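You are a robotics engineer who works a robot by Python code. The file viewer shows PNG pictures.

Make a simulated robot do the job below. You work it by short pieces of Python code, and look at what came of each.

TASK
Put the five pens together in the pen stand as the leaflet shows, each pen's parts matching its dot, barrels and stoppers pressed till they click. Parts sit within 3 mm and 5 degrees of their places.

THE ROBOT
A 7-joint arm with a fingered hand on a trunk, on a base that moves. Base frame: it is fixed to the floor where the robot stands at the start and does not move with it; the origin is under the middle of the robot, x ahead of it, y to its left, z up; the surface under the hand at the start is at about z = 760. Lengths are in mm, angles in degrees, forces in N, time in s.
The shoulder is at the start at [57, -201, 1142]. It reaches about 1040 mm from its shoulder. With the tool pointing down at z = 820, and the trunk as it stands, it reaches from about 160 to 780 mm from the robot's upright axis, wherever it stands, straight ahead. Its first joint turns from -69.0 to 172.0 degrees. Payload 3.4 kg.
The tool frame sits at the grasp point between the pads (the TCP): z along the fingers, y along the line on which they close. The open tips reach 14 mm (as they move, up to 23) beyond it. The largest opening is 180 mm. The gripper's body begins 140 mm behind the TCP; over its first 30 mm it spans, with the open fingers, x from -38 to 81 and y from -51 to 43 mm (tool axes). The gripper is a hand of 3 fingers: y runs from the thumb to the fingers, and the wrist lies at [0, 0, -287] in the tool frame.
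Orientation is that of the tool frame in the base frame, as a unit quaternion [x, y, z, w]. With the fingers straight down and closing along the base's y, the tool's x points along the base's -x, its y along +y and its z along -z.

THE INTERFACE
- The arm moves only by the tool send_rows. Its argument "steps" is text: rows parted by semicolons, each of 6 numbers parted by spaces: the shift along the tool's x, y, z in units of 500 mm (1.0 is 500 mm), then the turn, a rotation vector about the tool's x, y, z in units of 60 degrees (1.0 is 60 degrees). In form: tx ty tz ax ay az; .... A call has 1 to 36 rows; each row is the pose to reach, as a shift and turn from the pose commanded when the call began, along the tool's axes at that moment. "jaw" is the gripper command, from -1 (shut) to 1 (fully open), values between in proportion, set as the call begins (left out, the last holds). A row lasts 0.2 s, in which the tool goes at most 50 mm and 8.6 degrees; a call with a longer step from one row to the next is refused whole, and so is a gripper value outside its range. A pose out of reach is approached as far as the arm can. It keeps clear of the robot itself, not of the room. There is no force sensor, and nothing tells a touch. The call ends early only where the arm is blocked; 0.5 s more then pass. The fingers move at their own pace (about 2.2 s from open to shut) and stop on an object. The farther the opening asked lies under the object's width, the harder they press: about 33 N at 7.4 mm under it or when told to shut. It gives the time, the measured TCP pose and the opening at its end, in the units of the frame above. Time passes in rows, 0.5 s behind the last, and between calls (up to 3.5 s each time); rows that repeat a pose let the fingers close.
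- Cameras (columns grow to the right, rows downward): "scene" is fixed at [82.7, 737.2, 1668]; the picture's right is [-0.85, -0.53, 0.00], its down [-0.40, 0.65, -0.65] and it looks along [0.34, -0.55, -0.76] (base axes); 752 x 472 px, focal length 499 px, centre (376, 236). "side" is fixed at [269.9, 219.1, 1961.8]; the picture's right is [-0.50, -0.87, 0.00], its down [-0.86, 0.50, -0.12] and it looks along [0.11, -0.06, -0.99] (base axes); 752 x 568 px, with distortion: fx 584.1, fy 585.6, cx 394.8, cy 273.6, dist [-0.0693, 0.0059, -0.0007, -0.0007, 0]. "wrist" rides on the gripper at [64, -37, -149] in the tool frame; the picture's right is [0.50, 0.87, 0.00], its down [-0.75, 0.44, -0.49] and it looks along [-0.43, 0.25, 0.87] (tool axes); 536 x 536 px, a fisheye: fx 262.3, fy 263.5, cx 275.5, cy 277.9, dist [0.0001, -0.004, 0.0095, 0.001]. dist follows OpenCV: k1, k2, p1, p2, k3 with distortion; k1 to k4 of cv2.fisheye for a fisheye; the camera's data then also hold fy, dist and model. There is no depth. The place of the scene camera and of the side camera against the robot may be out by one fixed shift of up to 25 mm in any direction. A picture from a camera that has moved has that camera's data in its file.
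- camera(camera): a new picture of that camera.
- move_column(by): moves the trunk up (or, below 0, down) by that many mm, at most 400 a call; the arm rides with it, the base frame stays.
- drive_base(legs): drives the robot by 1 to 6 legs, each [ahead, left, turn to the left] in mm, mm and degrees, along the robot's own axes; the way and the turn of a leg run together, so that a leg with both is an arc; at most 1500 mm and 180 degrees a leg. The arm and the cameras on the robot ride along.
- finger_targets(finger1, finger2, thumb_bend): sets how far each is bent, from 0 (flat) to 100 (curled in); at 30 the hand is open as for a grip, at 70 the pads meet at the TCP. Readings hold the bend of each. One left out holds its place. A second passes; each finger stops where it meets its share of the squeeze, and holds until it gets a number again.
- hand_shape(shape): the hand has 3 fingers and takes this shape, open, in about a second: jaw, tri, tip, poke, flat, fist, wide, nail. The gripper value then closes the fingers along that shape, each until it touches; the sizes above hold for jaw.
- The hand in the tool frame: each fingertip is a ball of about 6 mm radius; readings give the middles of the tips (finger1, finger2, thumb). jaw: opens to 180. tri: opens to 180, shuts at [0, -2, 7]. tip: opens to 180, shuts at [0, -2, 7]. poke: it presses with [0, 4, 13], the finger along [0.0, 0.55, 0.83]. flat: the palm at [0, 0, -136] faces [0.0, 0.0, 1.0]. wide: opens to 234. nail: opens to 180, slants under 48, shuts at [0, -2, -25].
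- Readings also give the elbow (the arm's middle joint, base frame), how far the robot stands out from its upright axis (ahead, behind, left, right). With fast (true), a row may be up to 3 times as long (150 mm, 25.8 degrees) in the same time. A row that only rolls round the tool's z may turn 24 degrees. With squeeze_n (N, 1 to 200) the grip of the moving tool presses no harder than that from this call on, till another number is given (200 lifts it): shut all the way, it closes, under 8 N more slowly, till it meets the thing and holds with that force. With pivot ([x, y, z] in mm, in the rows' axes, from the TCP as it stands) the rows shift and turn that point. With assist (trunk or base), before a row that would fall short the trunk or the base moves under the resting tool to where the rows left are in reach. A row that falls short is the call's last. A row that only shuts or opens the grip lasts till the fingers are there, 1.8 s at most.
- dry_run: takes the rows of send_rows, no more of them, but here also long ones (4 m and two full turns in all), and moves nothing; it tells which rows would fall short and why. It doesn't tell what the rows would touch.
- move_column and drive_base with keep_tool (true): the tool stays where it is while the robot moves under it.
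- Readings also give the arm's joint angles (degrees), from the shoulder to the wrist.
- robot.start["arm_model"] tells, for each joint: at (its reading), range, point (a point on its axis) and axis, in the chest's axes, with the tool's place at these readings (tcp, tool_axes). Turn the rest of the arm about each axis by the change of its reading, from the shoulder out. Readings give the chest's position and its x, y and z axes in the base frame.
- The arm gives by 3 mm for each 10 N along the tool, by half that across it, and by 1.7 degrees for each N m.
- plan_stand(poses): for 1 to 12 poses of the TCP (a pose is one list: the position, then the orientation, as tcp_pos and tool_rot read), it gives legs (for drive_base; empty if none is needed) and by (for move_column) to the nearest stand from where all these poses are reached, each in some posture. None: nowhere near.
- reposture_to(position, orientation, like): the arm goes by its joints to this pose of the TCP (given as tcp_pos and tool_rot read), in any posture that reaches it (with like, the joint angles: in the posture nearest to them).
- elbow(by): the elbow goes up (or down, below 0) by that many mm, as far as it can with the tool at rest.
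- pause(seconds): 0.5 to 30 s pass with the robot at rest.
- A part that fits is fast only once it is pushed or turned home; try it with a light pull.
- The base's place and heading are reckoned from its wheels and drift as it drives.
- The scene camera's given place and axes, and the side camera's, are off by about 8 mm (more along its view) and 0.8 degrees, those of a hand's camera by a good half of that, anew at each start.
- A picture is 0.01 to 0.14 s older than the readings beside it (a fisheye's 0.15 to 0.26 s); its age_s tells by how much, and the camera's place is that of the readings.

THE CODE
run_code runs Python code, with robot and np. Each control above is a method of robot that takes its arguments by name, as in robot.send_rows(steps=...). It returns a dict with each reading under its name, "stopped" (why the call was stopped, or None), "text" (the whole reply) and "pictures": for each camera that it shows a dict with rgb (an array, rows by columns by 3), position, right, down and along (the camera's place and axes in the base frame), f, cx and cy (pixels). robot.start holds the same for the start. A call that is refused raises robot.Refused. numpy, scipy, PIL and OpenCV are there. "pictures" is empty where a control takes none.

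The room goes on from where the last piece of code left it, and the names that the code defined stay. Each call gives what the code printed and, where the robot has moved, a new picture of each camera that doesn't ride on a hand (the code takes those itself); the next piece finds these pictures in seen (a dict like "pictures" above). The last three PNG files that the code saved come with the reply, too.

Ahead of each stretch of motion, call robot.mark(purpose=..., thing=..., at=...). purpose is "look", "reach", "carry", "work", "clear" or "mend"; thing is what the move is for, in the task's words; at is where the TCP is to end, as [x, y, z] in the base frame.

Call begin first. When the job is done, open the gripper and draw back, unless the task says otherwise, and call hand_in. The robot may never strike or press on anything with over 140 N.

Request:
begin()

```text
The code runs in /workdir/runs/start0.
t: 0.0
tcp_pos: [518.6, -79.7, 990.9]
tool_rot: [0.0, 1.0, 0.001, 0.0]
grip_width: 179.8
shape: jaw
bend: [30.0, 30.0, 30.0]
fingertips: [[83.0, 47.8, 6.0], [-83.2, 47.7, 7.7], [-0.3, -96.5, 6.7]]
joint angles: [92.8, 31.7, -62.7, 96.2, -91.4, 115.3, 153.3]
elbow: [398.8, -378.6, 1130.9]
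trunk travel left (down, up): [-250.0, 292.0]
robot x, y, heading: [-0.5, 2.7, -0.1]
stands out: [631.0, 256.0, 239.0, 466.0]
chest position: [41.9, -4.5, 1144.0]
chest axes: [[0.9918, 0.0004, -0.1275], [0.0, 1.0, 0.0035], [0.1275, -0.0034, 0.9918]]
at 0 s; pictures: scene, side
```

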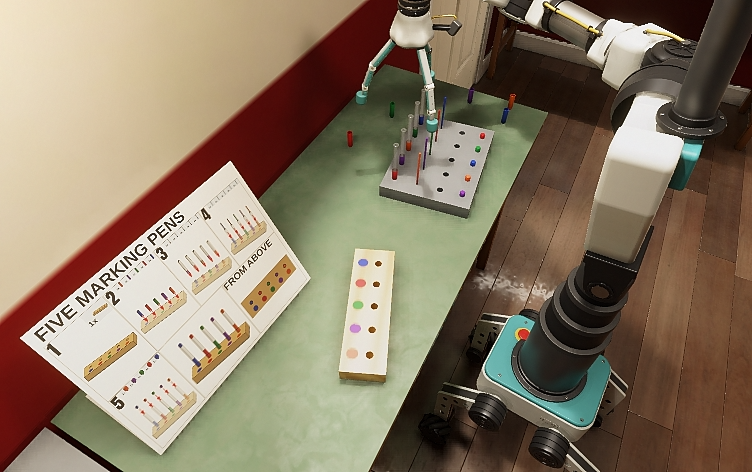

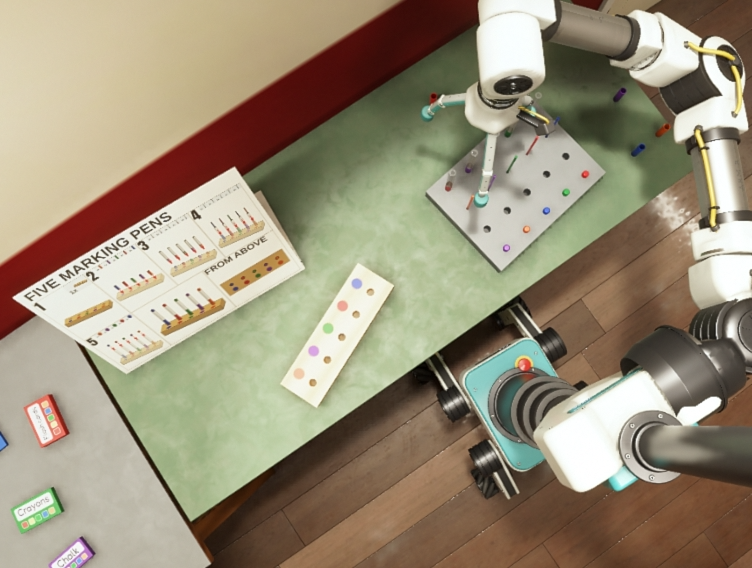

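```python
import cv2, numpy as np
from PIL import Image
print(robot.start.keys())
print(robot.start['text'])
print(robot.start['arm_model'])
P={}
for c in ['scene','side','wrist']:
    r=robot.camera(camera=c)
    P[c]=r['pictures'][c]
    print(c,{k:v for k,v in P[c].items() if k!='rgb'})
def crop(img,x0,y0,x1,y1,s,name):
    im=Image.fromarray(img[y0:y1,x0:x1]).resize((int((x1-x0)*s),int((y1-y0)*s)),Image.LANCZOS); im.save(name)
crop(P['scene']['rgb'],10,150,320,460,4,'a.png')
crop(P['side']['rgb'],0,150,320,390,4,'b.png')
crop(P['wrist']['rgb'],0,0,536,536,2,'c.png')
```

```text
dict_keys(['stopped', 'text', 't', 'tcp_pos', 'tool_rot', 'grip_width', 'shape', 'bend', 'fingertips', 'joint angles', 'elbow', 'trunk travel left (down, up)', 'robot x, y, heading', 'stands out', 'chest position', 'chest axes', 'pictures', 'arm_model'])
t: 0.0
tcp_pos: [518.6, -79.7, 990.9]
tool_rot: [0.0, 1.0, 0.001, 0.0]
grip_width: 179.8
shape: jaw
bend: [30.0, 30.0, 30.0]
fingertips: [[83.0, 47.8, 6.0], [-83.2, 47.7, 7.7], [-0.3, -96.5, 6.7]]
joint angles: [92.8, 31.7, -62.7, 96.2, -91.4, 115.3, 153.3]
elbow: [398.8, -378.6, 1130.9]
trunk travel left (down, up): [-250.0, 292.0]
robot x, y, heading: [-0.5, 2.7, -0.1]
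stands out: [631.0, 256.0, 239.0, 466.0]
chest position: [41.9, -4.5, 1144.0]
chest axes: [[0.9918, 0.0004, -0.1275], [0.0, 1.0, 0.0035], [0.1275, -0.0034, 0.9918]]
{'at': [92.78, 31.7, -62.66, 96.2, -91.4, 115.3, 153.25], 'range': [[-66.0, 170.0], [-23.0, 147.0], [-147.0, 147.0], [2.0, 144.0], [-164.0, 164.0], [-115.0, 115.0], [-172.0, 172.0]], 'point': [[15.3, -122.1, 0.6], [15.3, -197.0, 0.9], [113.3, -257.7, 6.2], [356.4, -374.9, 34.2], [424.6, -297.1, 91.0], [449.9, -71.6, 197.3], [457.1, -71.9, 142.7]], 'axis': [[-0.0004, -1.0, 0.0034], [0.0524, -0.0035, -0.9986], [0.8495, -0.5256, 0.0464], [-0.2877, -0.3876, 0.8758], [0.348, 0.8096, 0.4727], [-0.885, 0.4501, -0.1194], [0.131, -0.0055, -0.9914]], 'slides': [False, False, False, False, False, False, False], 'tcp': [487.5, -73.2, -87.5], 'tool_axes': [[-0.9914, 0.0001, -0.131], [0.0008, 1.0, -0.0054], [0.131, -0.0055, -0.9914]]}
scene {'position': array([  82.7,  737.2, 1668. ]), 'right': array([-0.849 , -0.5283,  0.    ]), 'down': array([-0.4029,  0.6474, -0.6469]), 'along': array([ 0.3418, -0.5492, -0.7626]), 'f': 498.7, 'cx': 376.0, 'cy': 236.0, 'age_s': 0.023}
side {'position': array([ 269.9,  219.1, 1961.8]), 'right': array([-0.499 , -0.8666,  0.    ]), 'down': array([-0.8602,  0.4953, -0.1214]), 'along': array([ 0.1052, -0.0606, -0.9926]), 'f': 584.1, 'cx': 394.8, 'cy': 273.6, 'fy': 585.6, 'dist': array([-0.0693,  0.0059, -0.0007, -0.0007,  0.    ]), 'model': 'radial', 'age_s': 0.031}
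wrist {'position': array([ 452.8, -116.9, 1139.5]), 'right': array([-0.5001,  0.866 ,  0.0015]), 'down': array([0.7536, 0.4344, 0.4932]), 'along': array([ 0.4264,  0.2479, -0.8699]), 'f': 262.3, 'cx': 275.5, 'cy': 277.9, 'fy': 263.5, 'dist': array([ 0.0001, -0.004 ,  0.0095,  0.001 ]), 'model': 'fisheye', 'age_s': 0.253}
at 0 s; pictures: a.png, b.png, c.png
```

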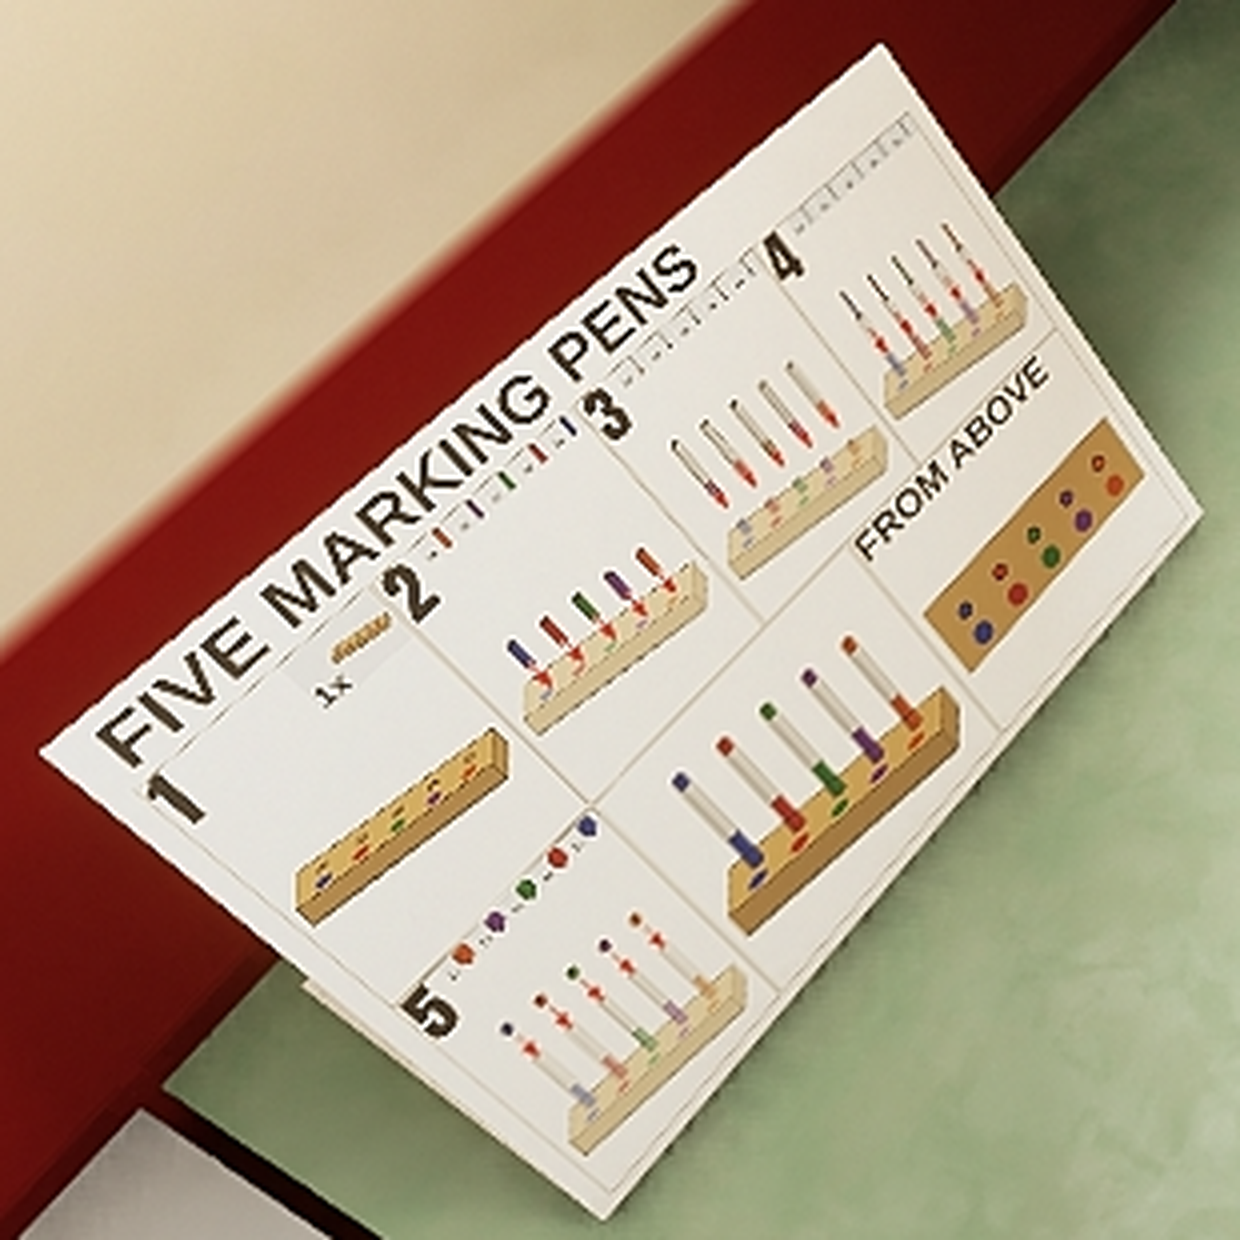

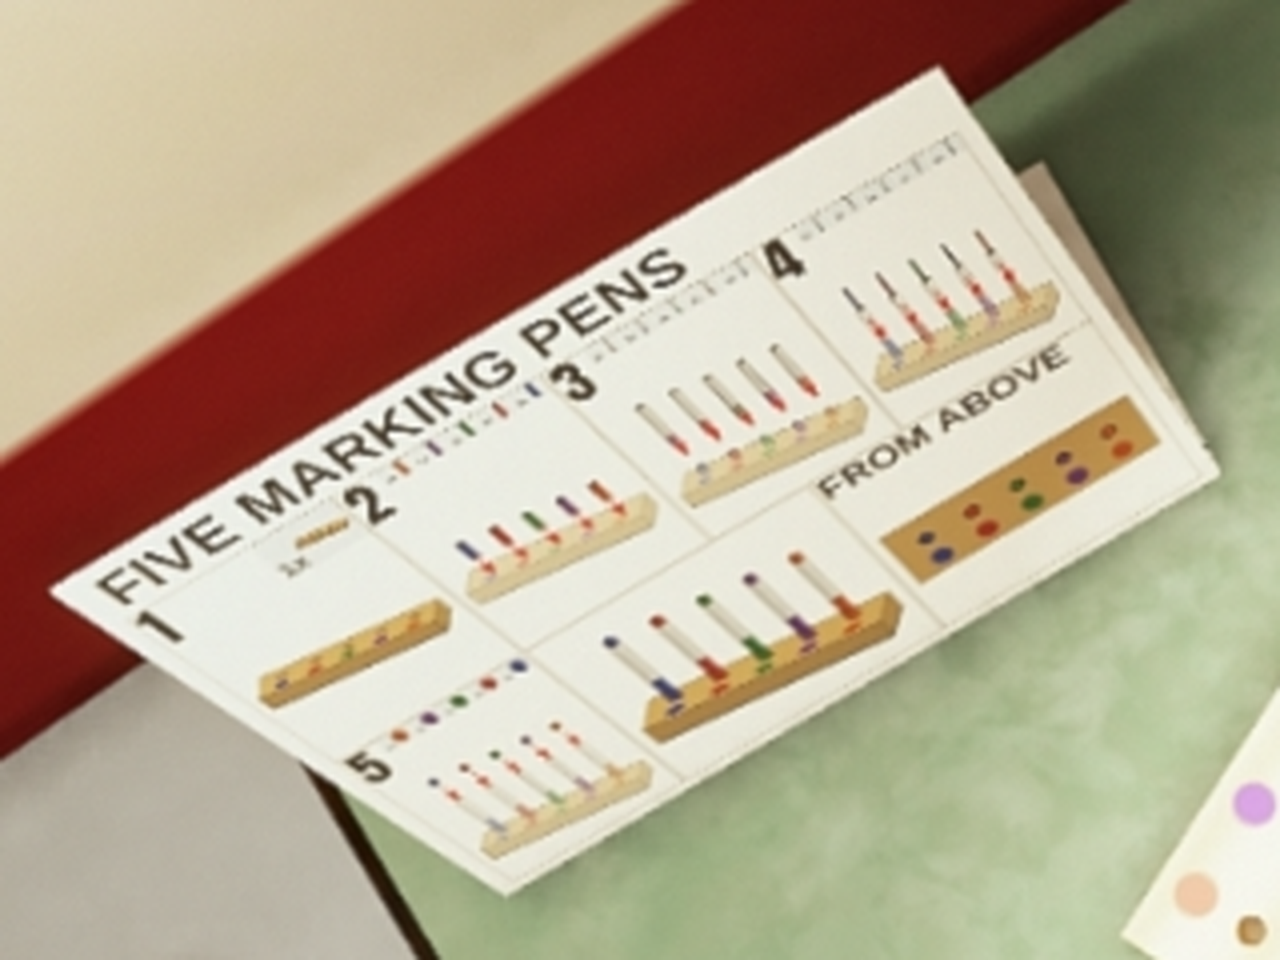

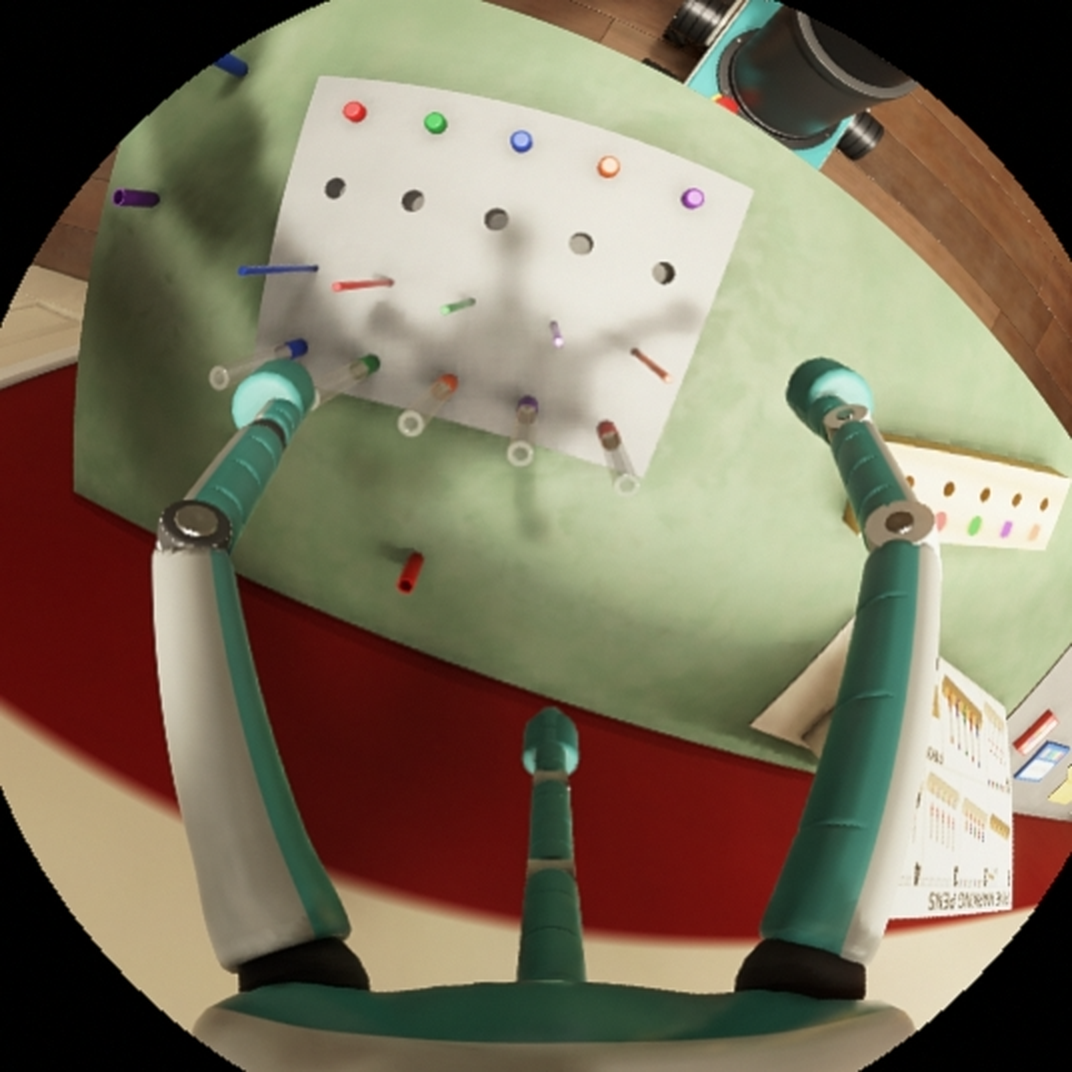

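```python
def avgpic(c,n=4):
    ims=[]
    for i in range(n):
        p=robot.camera(camera=c)['pictures'][c]; ims.append(p['rgb'].astype(np.float32))
    p=dict(p); p['rgb']=np.clip(np.mean(ims,0),0,255).astype(np.uint8); p['sd']=float(np.std(ims,0).mean())
    return p
import time
t0=time.time()
for c in P: P[c]=avgpic(c,6); print(P[c]['sd'])
print(time.time()-t0)
P0=dict(P)
src=np.float32([[10+42/4,150+750/4],[10+882/4,150+42/4],[10+1203/4,150+512/4],[10+605/4,150+1218/4]])-0.5
H=cv2.getPerspectiveTransform(src,np.float32([[0,0],[1500,0],[1500,1100],[0,1100]]))
Image.fromarray(cv2.warpPerspective(P['scene']['rgb'],H,(1500,1100),flags=cv2.INTER_CUBIC)).save('a.png')
crop(P['scene']['rgb'],335,70,535,225,7,'b.png')
crop(P['side']['rgb'],410,70,690,280,5,'c.png')
```

```text
0.660386323928833
0.6598828434944153
6.251564025878906
18.1490535736084
at 0 s; pictures: a.png, b.png, c.png
```

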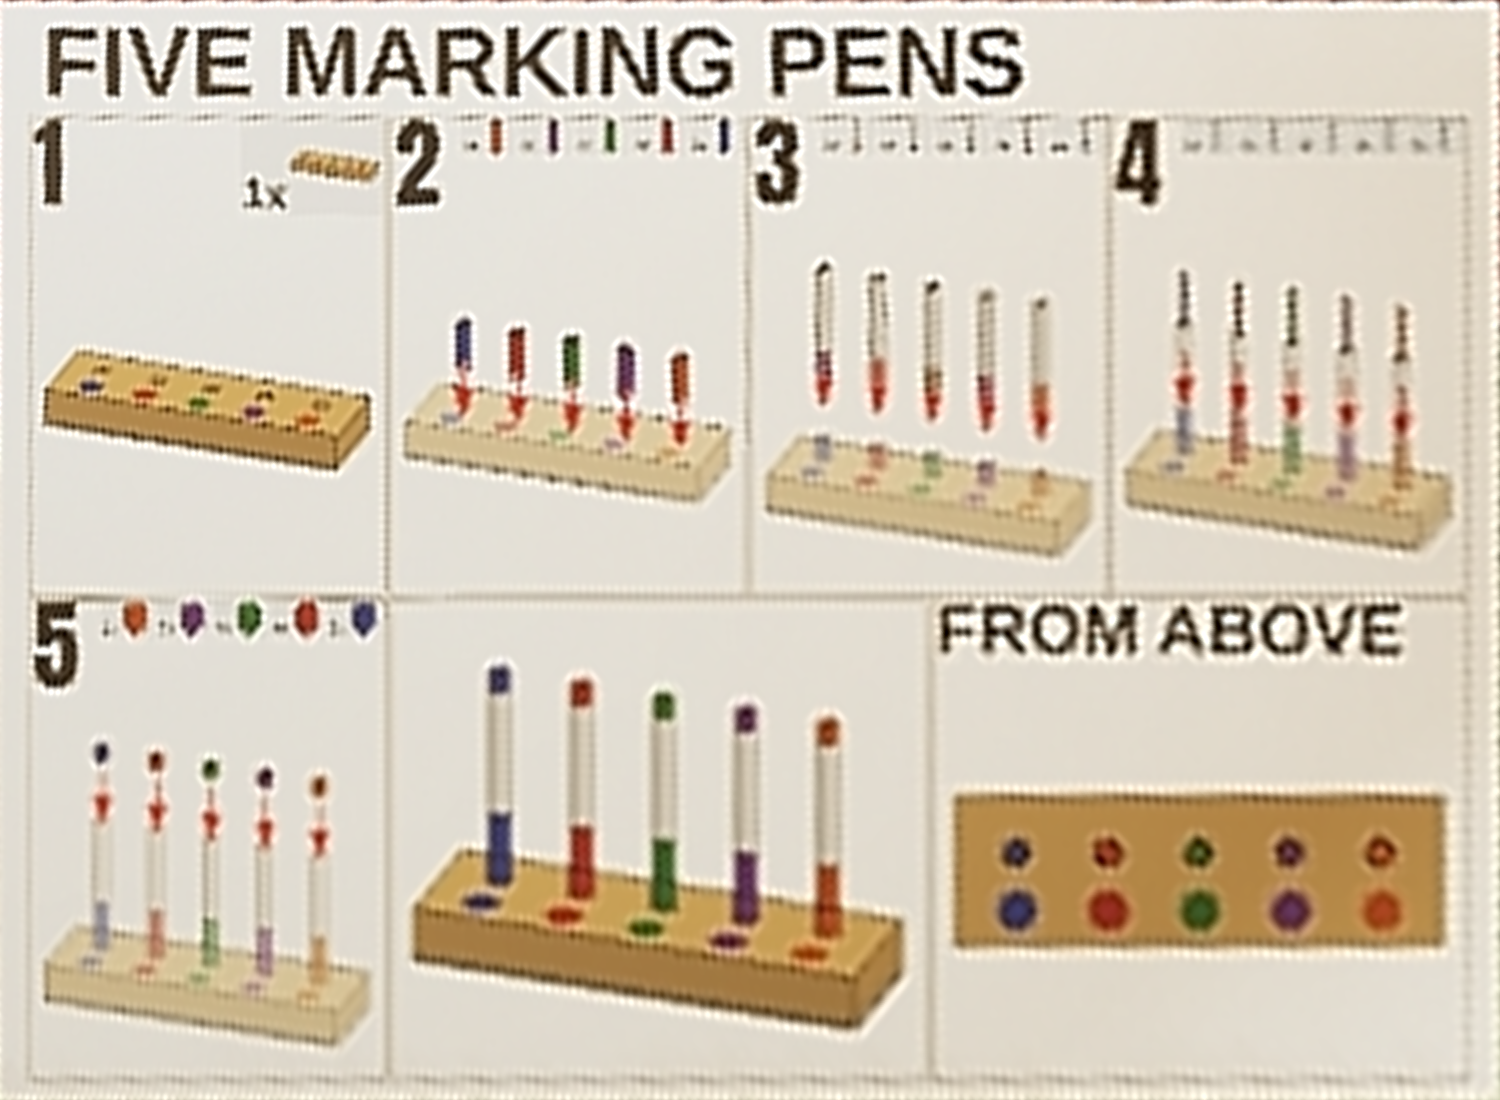

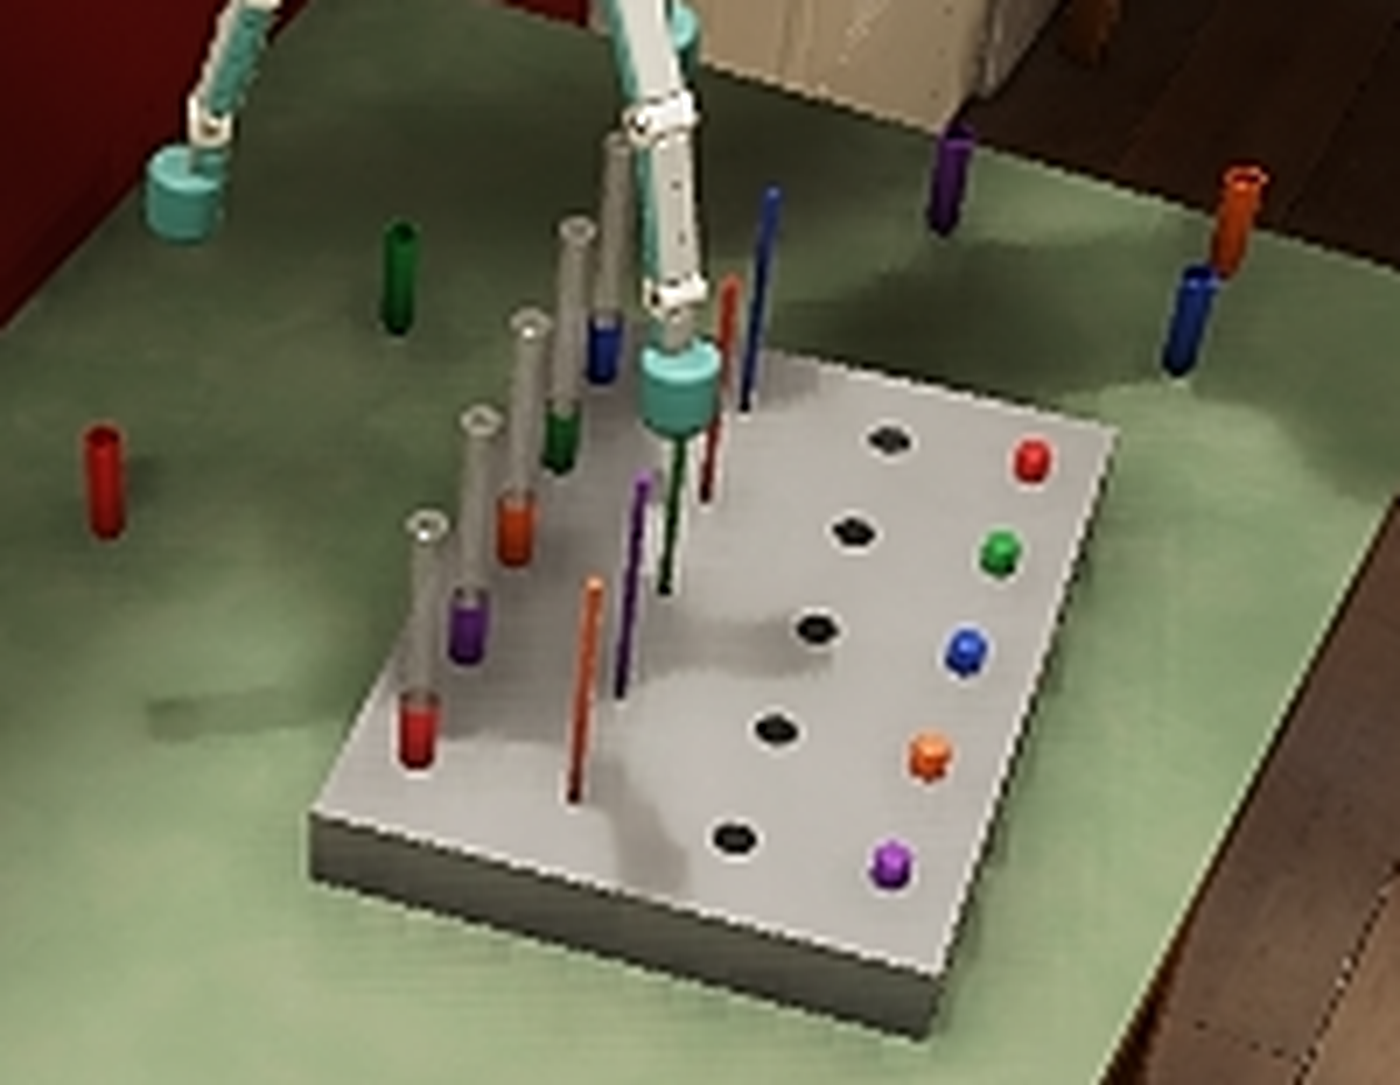

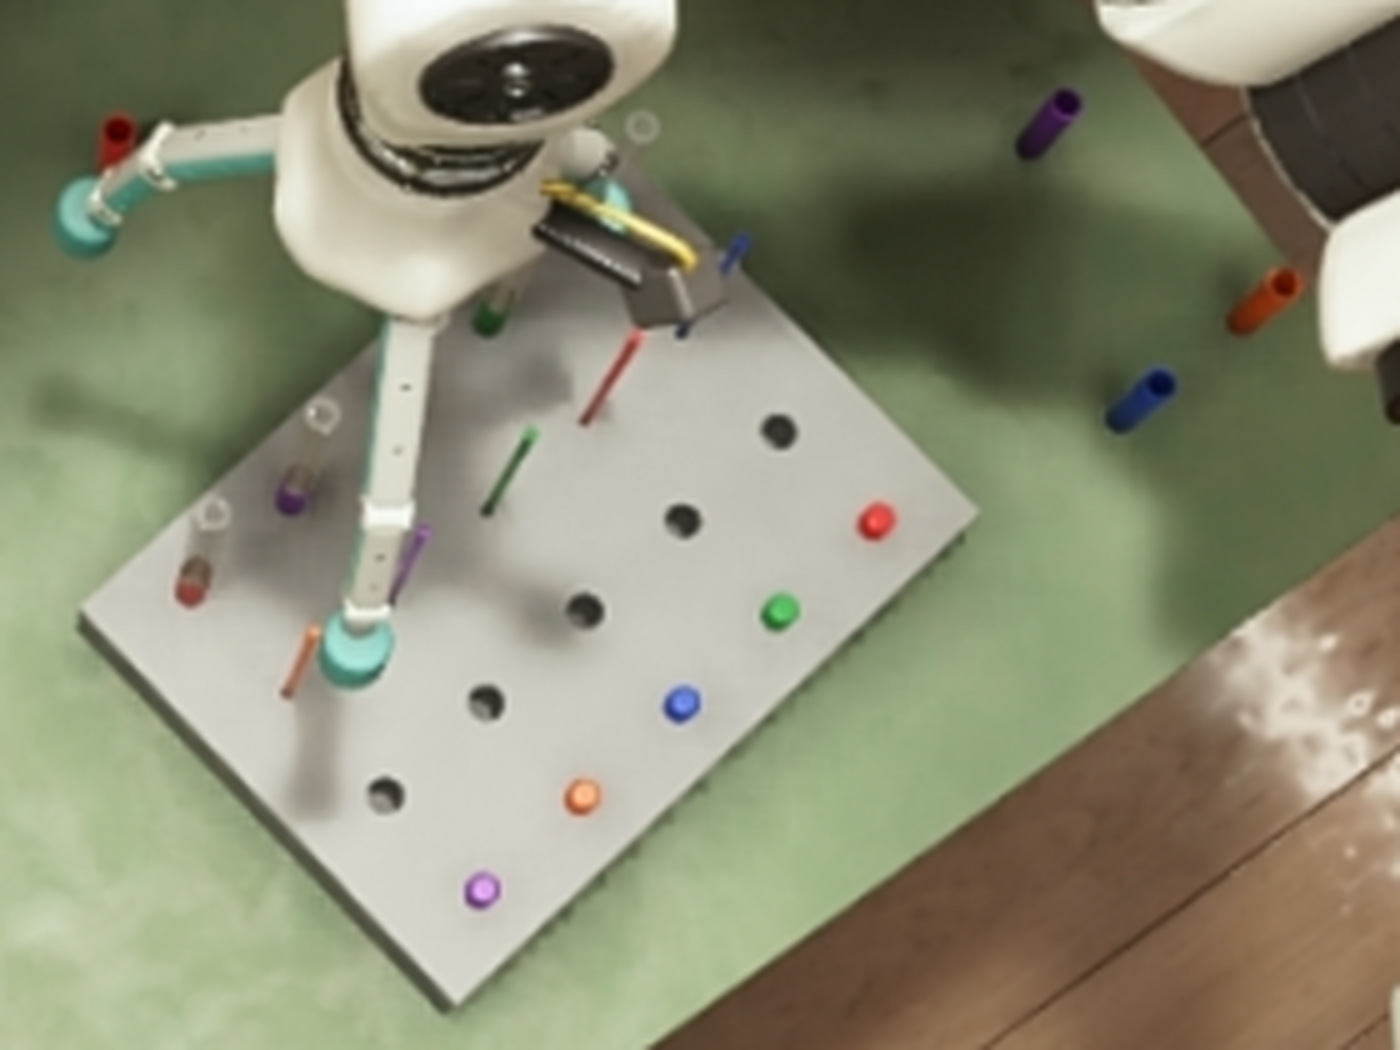

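```python
from scipy.spatial.transform import Rotation as Rot
from scipy.optimize import least_squares
def camR(p): 
    M=np.array([p['right'],p['down'],p['along']],float)
    U,_,Vt=np.linalg.svd(M); return U@Vt
def proj_c(p,Xc):
    Xc=np.atleast_2d(Xc); m=p.get('model'); fx=p['f']; fy=p.get('fy',fx)
    if m=='fisheye':
        r=np.hypot(Xc[:,0],Xc[:,1]); th=np.arctan2(r,Xc[:,2]); k=p['dist']
        td=th*(1+k[0]*th**2+k[1]*th**4+k[2]*th**6+k[3]*th**8); s=td/np.maximum(r,1e-9)
        x=Xc[:,0]*s; y=Xc[:,1]*s
    else:
        x=Xc[:,0]/Xc[:,2]; y=Xc[:,1]/Xc[:,2]
        if m=='radial':
            k1,k2,p1,p2,k3=p['dist']; r2=x*x+y*y; f=1+k1*r2+k2*r2**2+k3*r2**3
            x,y=x*f+2*p1*x*y+p2*(r2+2*x*x), y*f+p1*(r2+2*y*y)+2*p2*x*y
    return np.stack([fx*x+p['cx'],fy*y+p['cy']],1)
def proj(p,X): return proj_c(p,(np.atleast_2d(X)-p['position'])@camR(p).T)
def ray_c(p,uv):
    uv=np.atleast_2d(np.array(uv,float)); m=p.get('model'); fx=p['f']; fy=p.get('fy',fx)
    x=(uv[:,0]-p['cx'])/fx; y=(uv[:,1]-p['cy'])/fy
    if m=='fisheye':
        td=np.hypot(x,y); th=td.copy(); k=p['dist']
        for i in range(20): th=td/(1+k[0]*th**2+k[1]*th**4+k[2]*th**6+k[3]*th**8)
        s=np.sin(th)/np.maximum(td,1e-9); d=np.stack([x*s,y*s,np.cos(th)],1)
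    else:
        if m=='radial':
            k1,k2,p1,p2,k3=p['dist']; x0,y0=x.copy(),y.copy()
            for i in range(20):
                r2=x*x+y*y; f=1+k1*r2+k2*r2**2+k3*r2**3
                x,y=(x0-2*p1*x*y-p2*(r2+2*x*x))/f,(y0-p1*(r2+2*y*y)-2*p2*x*y)/f
        d=np.stack([x,y,np.ones_like(x)],1); d/=np.linalg.norm(d,axis=1)[:,None]
    return d
def ray(p,uv): return ray_c(p,uv)@camR(p)
def onz(p,uv,z):
    d=ray(p,uv); t=(z-p['position'][2])/d[:,2]; return p['position']+d*t[:,None]
def tri(obs):
    A=np.zeros((3,3)); b=np.zeros(3)
    for p,uv in obs:
        d=ray(p,uv)[0]; M=np.eye(3)-np.outer(d,d); A+=M; b+=M@p['position']
    X=np.linalg.solve(A,b); return X,[np.round(proj(p,X)[0]-uv,1) for p,uv in obs]
np.set_printoptions(precision=2,suppress=True,linewidth=160)
S=robot.start
R0=Rot.from_quat(S['tool_rot']).as_matrix(); T0=np.array(S['tcp_pos'])
tips=T0+np.array(S['fingertips'])@R0.T
for c in P: print(c,proj(P[c],tips))
def show(p,x0,y0,x1,y1,s,name,pts=None,grid=0,gamma=1.0):
    img=p['rgb'] if isinstance(p,dict) else p
    x0,y0,x1,y1=[int(round(v)) for v in (x0,y0,x1,y1)]
    M=np.float32([[s,0,(-x0+0.5)*s-0.5],[0,s,(-y0+0.5)*s-0.5]])
    im=cv2.warpAffine(img,M,(int((x1-x0)*s),int((y1-y0)*s)),flags=cv2.INTER_CUBIC)
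    if gamma!=1: im=(255*(im/255.)**gamma).astype(np.uint8)
    if pts is not None:
        for q in np.atleast_2d(pts):
            c=(int(round(((q[0]-x0+0.5)*s-0.5)*16)),int(round(((q[1]-y0+0.5)*s-0.5)*16)))
            cv2.circle(im,c,24,(255,255,0),-1,cv2.LINE_AA,4)
    if grid:
        for x in range((x0//grid+1)*grid,x1,grid):
            X=int((x-x0+0.5)*s); cv2.line(im,(X,0),(X,8),(255,255,0),1); cv2.putText(im,str(x),(X-12,22),0,0.4,(255,255,0),1)
        for y in range((y0//grid+1)*grid,y1,grid):
            Y=int((y-y0+0.5)*s); cv2.line(im,(0,Y),(8,Y),(255,255,0),1); cv2.putText(im,str(y),(10,Y+4),0,0.4,(255,255,0),1)
    if name: Image.fromarray(im).save(name)
    return im
show(P['wrist'],50,20,480,420,3,'a.png',proj(P['wrist'],tips),20)
show(P['scene'],340,0,480,150,8,'b.png',proj(P['scene'],tips),10)
show(P['scene'],320,235,420,395,7,'c.png',None,10)
print(onz(P['side'],[[371,292],[356,314],[342,336],[327,359],[312,382]],790))
print(onz(P['scene'],[[378,264],[376,284],[374,306],[372,329],[369.5,355]],790))
```

```text
scene [[426.03 143.05]
 [360.74 118.56]
 [423.75  97.9 ]]
side [[473.14 187.19]
 [424.32 107.59]
 [518.59 107.88]]
wrist [[403.95 195.67]
 [274.09 361.22]
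 [144.02 195.76]]
[[385.74 207.68 790.  ]
 [362.36 255.63 790.  ]
 [338.15 301.49 790.  ]
 [313.37 349.75 790.  ]
 [288.73 397.73 790.  ]]
[[429.73 171.21 790.  ]
 [405.24 218.91 790.  ]
 [379.67 267.8  790.  ]
 [354.55 315.45 790.  ]
 [328.51 365.82 790.  ]]
at 0 s; pictures: a.png, b.png, c.png
```

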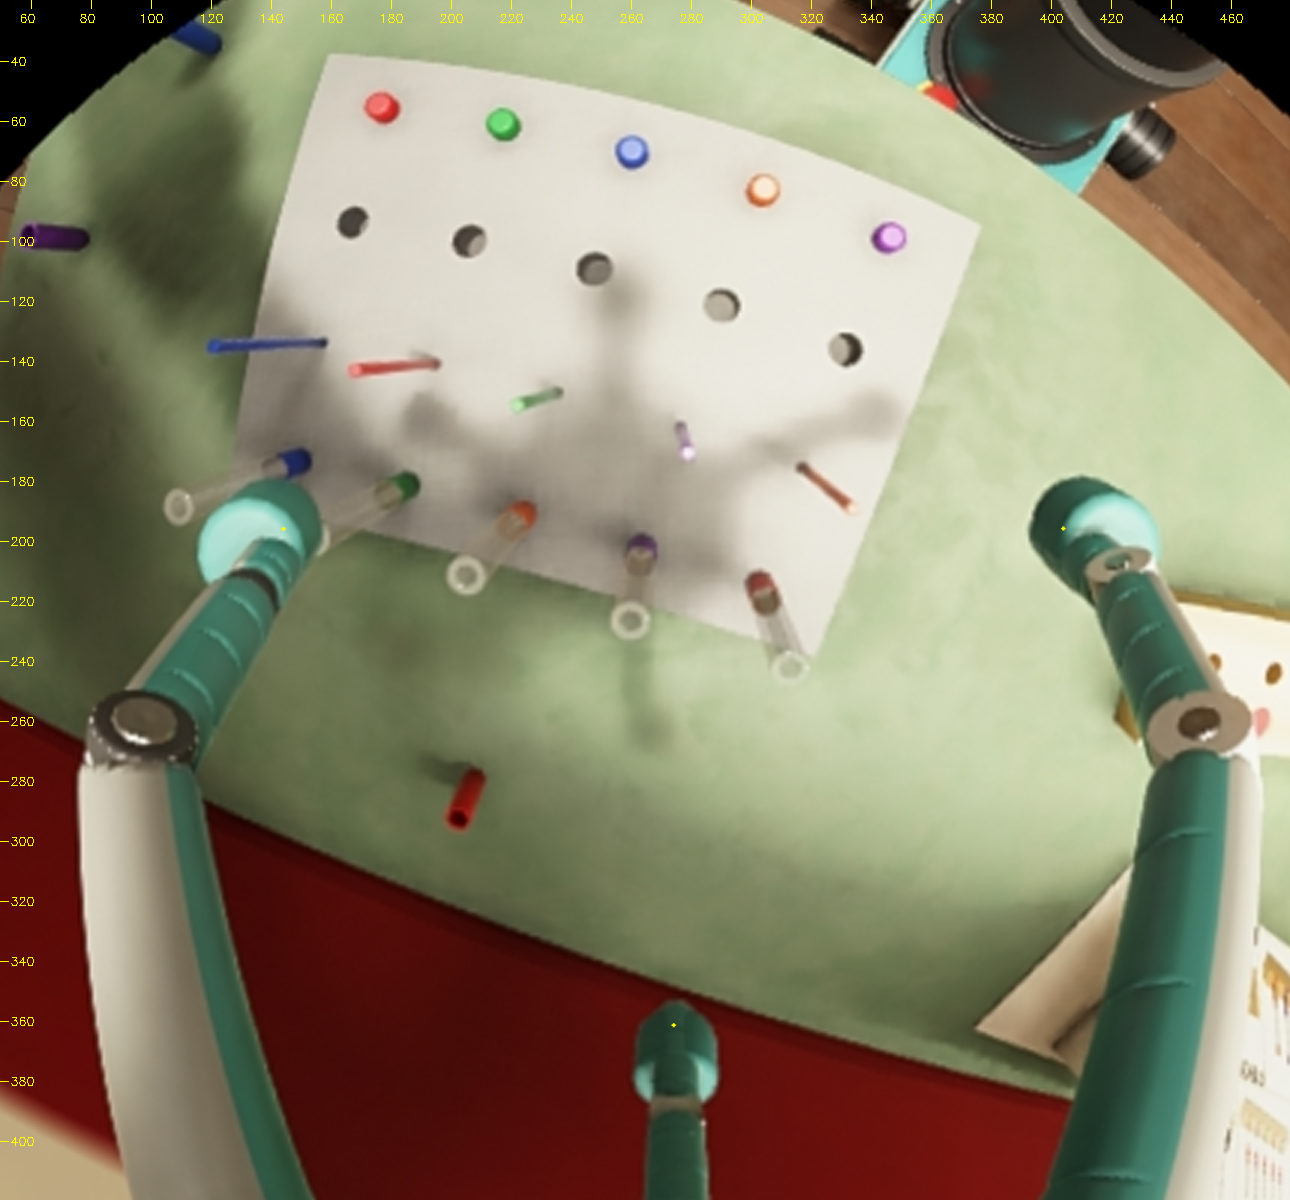

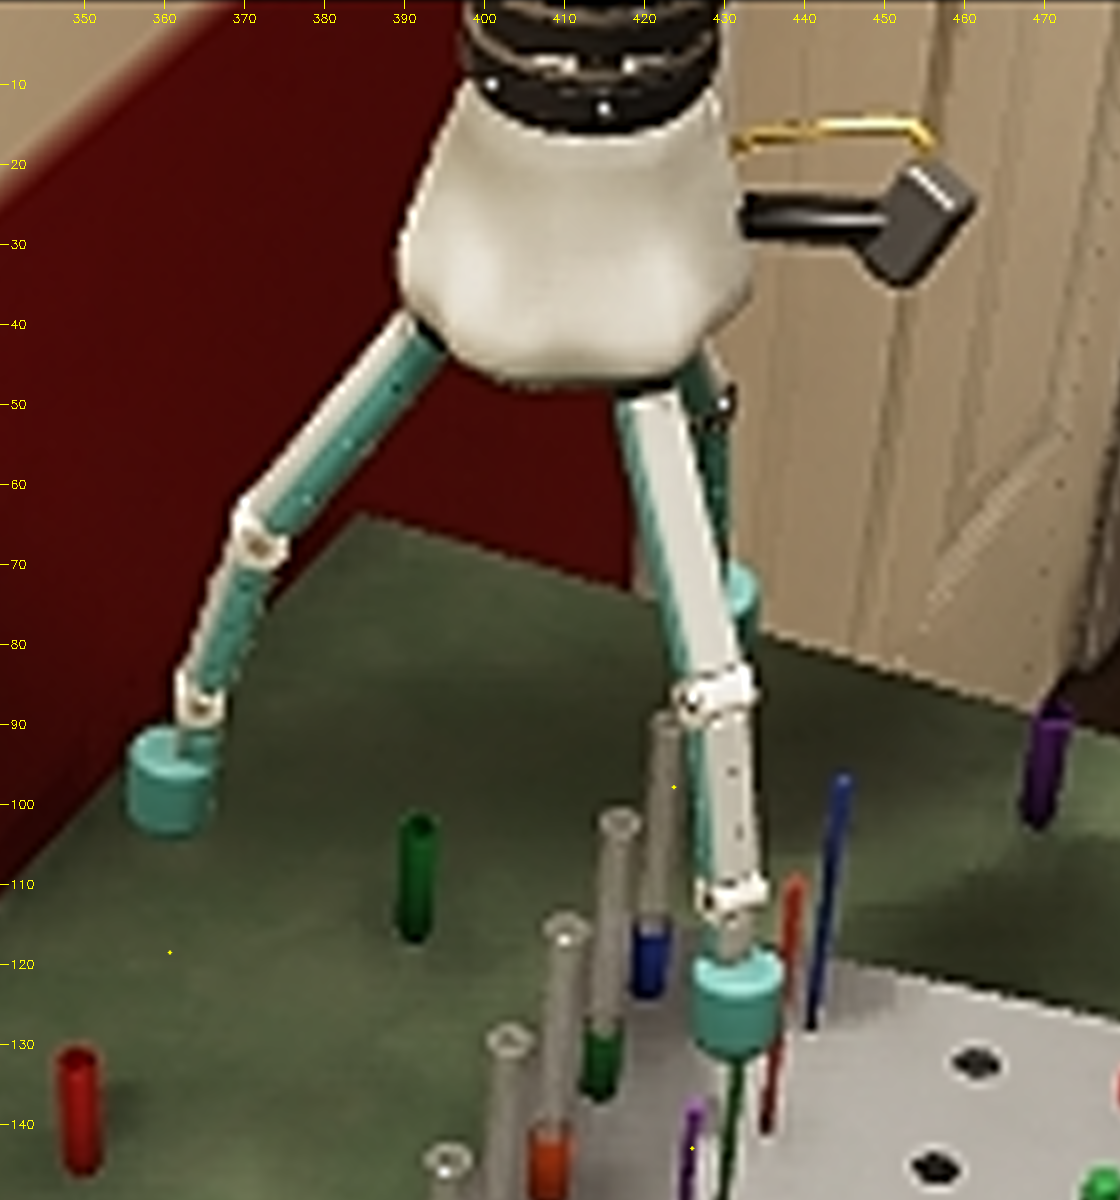

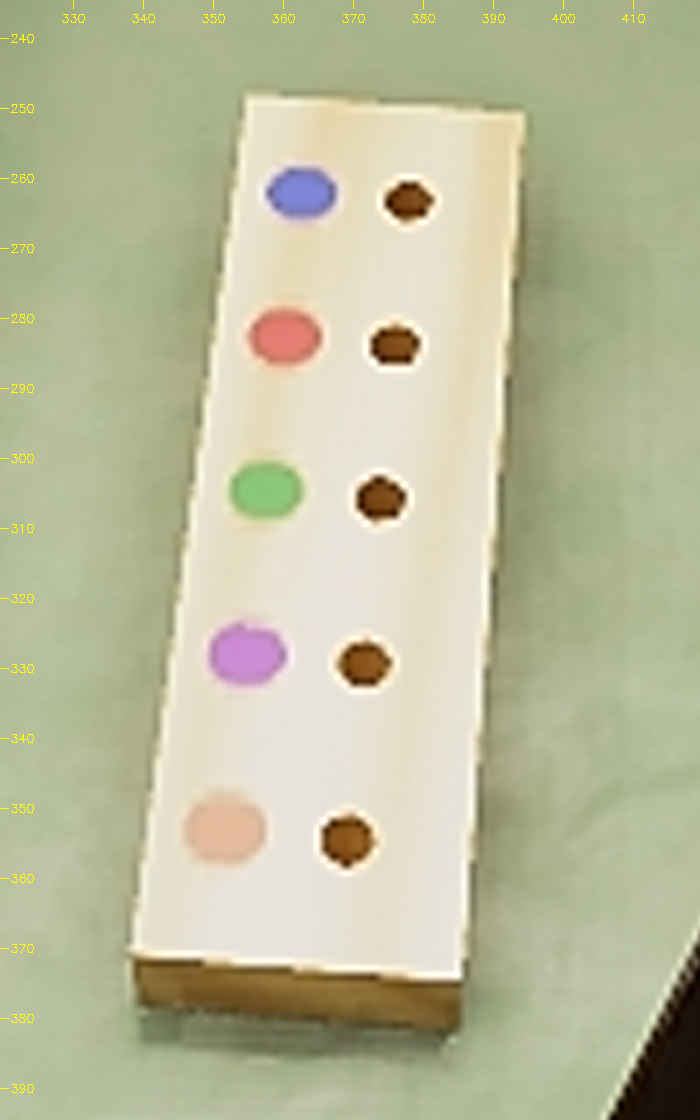

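```python
from scipy import ndimage as ndi
def sample(img,pts):
    pts=np.asarray(pts); sh=pts.shape[:-1]; q=pts.reshape(-1,2)
    o=np.stack([ndi.map_coordinates(img[...,k],[q[:,1],q[:,0]],order=3,mode='nearest',prefilter=False) for k in range(img.shape[2])],-1)
    return o.reshape(sh+(img.shape[2],))
def fimg(p):
    if '_f' not in p:
        a=p['rgb'].astype(np.float64); p['_f']=np.stack([ndi.spline_filter(a[...,k],3) for k in range(3)],-1)
    return p['_f']
def blob(p,uv,r,it=3,ret=False):
    """outline ellipse centre by radial edge search"""
    c=np.array(uv,float); f=fimg(p); ang=np.linspace(0,2*np.pi,48,endpoint=False); D=np.stack([np.cos(ang),np.sin(ang)],1)
    for k in range(it):
        s=np.arange(r*0.45,r*1.55+1,0.1); pr=sample(f,c+D[:,None,:]*s[None,:,None])
        g=np.linalg.norm(ndi.gaussian_filter1d(pr,4,axis=1,order=1),axis=2)
        e=c+D*s[g.argmax(1)][:,None]
        keep=np.ones(len(e),bool)
        for j in range(3):
            (cx,cy),(a,b),t=cv2.fitEllipse(e[keep].astype(np.float32)); t=np.radians(t)
            q=(e-[cx,cy])@np.array([[np.cos(t),-np.sin(t)],[np.sin(t),np.cos(t)]]); d=(np.hypot(q[:,0]/a*2,q[:,1]/b*2)-1)*r
            keep=np.abs(d)<max(0.25,2.0*np.median(np.abs(d))*1.48)
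        c=np.array([cx,cy])
    return (c,(a,b),e[keep]) if ret else c
def fc(x,y,x0,y0,s): return np.array([x0+x/s-0.5,y0+y/s-0.5])
O={'scene':{},'side':{},'wrist':{}}
for i,(a,b,c) in enumerate(zip([(889,440),(853,532),(817,630),(776,730),(734,838)],[(779,431),(683,520),(585,610),(486,702),(386,795)],[(352,222),(469,241),(595,269),(721,305),(845,349)])):
    O['scene'][f'rh{i}']=blob(P['scene'],fc(*a,335,70,7),2.5); O['side'][f'rh{i}']=blob(P['side'],fc(*b,410,70,5),3.5); O['wrist'][f'rh{i}']=blob(P['wrist'],fc(*c,50,20,3),5.5)
for i,(a,b,c) in enumerate(zip([(1032,461),(1000,553),(965,652),(929,756),(891,865)],[(877,521),(780,611),(682,703),(583,796),(483,890)],[(381,107),(503,124),(632,151),(763,190),(889,237)])):
    O['scene'][f'st{i}']=blob(P['scene'],fc(*a,335,70,7),3); O['side'][f'st{i}']=blob(P['side'],fc(*b,410,70,5),3.5); O['wrist'][f'st{i}']=blob(P['wrist'],fc(*c,50,20,3),5.5)
for i,(a,b,c) in enumerate(zip([(408,201),(395,345),(380,498),(364,663),(347,840)],[(370.5,291.5),(356,313.5),(341.5,336),(327,359),(312,382)],[None,(474,244),(492,247),(508,249.5),(521.5,252)])):
    O['scene'][f'h{i}']=blob(P['scene'],fc(*a,320,235,7),3.3); O['side'][f'h{i}']=blob(P['side'],b,3.7)
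    if c: O['wrist'][f'h{i}']=blob(P['wrist'],c,3)
for i,(a,b,c) in enumerate(zip([(302,192),(285,337),(266,490),(247,654),(225,828)],[(356.5,283),(342,305.5),(328,328),(313,350.5),(298.5,373)],[None,None,(487.5,262.5),(503,264),(517,266)])):
    O['scene'][f'd{i}']=blob(P['scene'],fc(*a,320,235,7),5); O['side'][f'd{i}']=blob(P['side'],b,5.3)
    if c: O['wrist'][f'd{i}']=blob(P['wrist'],c,3.8)
man={'cR':[(103,436),(118,129),(458,818)],'cP':[(957,131),(1066,102),(30,236)],'cO':[(1245,178),(1286,282),None],'cB':[(1198,273),(1160,382),None],
 'bt0':[None,(641,128),(178,507)],'bt2':[(530,324),None,(465,576)],'bt3':[(480,419),(322,414),(630,621)],'bt4':[(427,523),(212,514),(790,665)],
 'rt0':[(772,190),(742,238),(213,346)],'rt1':[(730,279),(638,337),(355,370)],'rt2':[None,(533,432),(517,405)],'rt3':[(644,482),(424,531),(688,452)],'rt4':[(595,580),(316,631),(851,508)],
 'k0':[(1119,428),(981,511),(329,54)],'k1':[(944,976),(455,1004),(981,227)],'k2':[(309,811),(80,610),None]}
for k,(a,b,c) in man.items():
    if a: O['scene'][k]=fc(*a,335,70,7)
    if b: O['side'][k]=fc(*b,410,70,5)
    if c: O['wrist'][k]=fc(*c,50,20,3)
show(P['side'],270,255,410,415,7,'a.png',list(O['side'].values()),10)
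show(P['wrist'],420,200,536,300,8,'b.png',list(O['wrist'].values()),10)
def adj(p,x):
    q=dict(p); q['position']=p['position']+x[:3]; R=Rot.from_rotvec(np.radians(x[3:6])).as_matrix()
    for k in ['right','down','along']: q[k]=R@p[k]
    return q
names=sorted({k for c in O for k in O[c]})
X0=np.array([tri([(P[c],O[c][k]) for c in O if k in O[c]])[0] for k in names])
def res(x):
    r=[]; X=x[18:].reshape(-1,3)
    for j,c in enumerate(O):
        q=adj(P[c],x[6*j:6*j+6]); ks=list(O[c])
        w=np.array([0.5 if k in man else 0.2 for k in ks])[:,None]
        r.append(((proj(q,X[[names.index(k) for k in ks]])-np.array([O[c][k] for k in ks]))/w).ravel())
        r.append(x[6*j:6*j+3]/(3 if c=='wrist' else 20)); r.append(x[6*j+3:6*j+6]/(0.4 if c=='wrist' else 0.8))
    return np.concatenate(r)
sol=least_squares(res,np.r_[np.zeros(18),X0.ravel()],loss='soft_l1')
print(sol.x[:18].reshape(3,6),np.sqrt(np.mean(sol.fun**2)))
X=dict(zip(names,sol.x[18:].reshape(-1,3)))
for k in names: print(k,X[k])
C={c:adj(P[c],sol.x[6*j:6*j+6]) for j,c in enumerate(O)}
for c in C: print(c,proj(C[c],tips))
```

```text
[[  4.02  19.38 -18.43   0.57   1.08   0.32]
 [  5.26   5.12  -5.88   0.01  -0.99  -0.15]
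 [ -0.2   -0.43   0.44   0.06  -0.01   0.04]] 0.48784838375282397
bt0 [ 567.41 -254.2   894.38]
bt2 [ 546.38 -145.64  885.68]
bt3 [533.01 -88.69 887.35]
bt4 [519.85 -32.68 886.11]
cB [ 391.82 -429.93  793.39]
cO [ 401.74 -503.84  791.22]
cP [ 515.25 -464.84  792.66]
cR [ 705.66 -107.31  791.73]
d0 [441.91 229.34 783.06]
d1 [417.17 276.55 783.17]
d2 [392.5  323.78 783.11]
d3 [367.79 370.91 783.33]
d4 [343.04 417.97 783.77]
h0 [412.95 214.04 782.65]
h1 [388.19 261.16 782.42]
h2 [363.39 308.4  782.75]
h3 [338.7  355.66 782.7 ]
h4 [314.12 402.65 782.65]
k0 [ 384.   -339.03  779.78]
k1 [317.78 -37.55 780.02]
k2 [536.8   11.38 780.79]
rh0 [ 455.76 -283.58  779.77]
rh1 [ 443.27 -227.06  779.64]
rh2 [ 430.71 -170.6   779.75]
rh3 [ 418.27 -114.24  780.17]
rh4 [405.78 -57.94 779.67]
rt0 [ 512.67 -269.3   880.83]
rt1 [ 499.96 -212.22  881.76]
rt2 [ 487.04 -155.69  884.32]
rt3 [ 475.03 -100.    878.98]
rt4 [462.58 -44.22 881.01]
st0 [ 401.51 -295.55  785.21]
st1 [ 388.96 -239.02  785.65]
st2 [ 376.46 -182.65  785.81]
st3 [ 364.31 -125.62  786.17]
st4 [351.75 -69.87 786.51]
scene [[431.79 122.98]
 [365.91  97.96]
 [429.45  78.25]]
side [[482.21 195.89]
 [432.67 116.41]
 [527.3  116.16]]
wrist [[403.7  196.05]
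 [274.11 361.  ]
 [144.49 195.96]]
at 0 s; pictures: a.png, b.png
```

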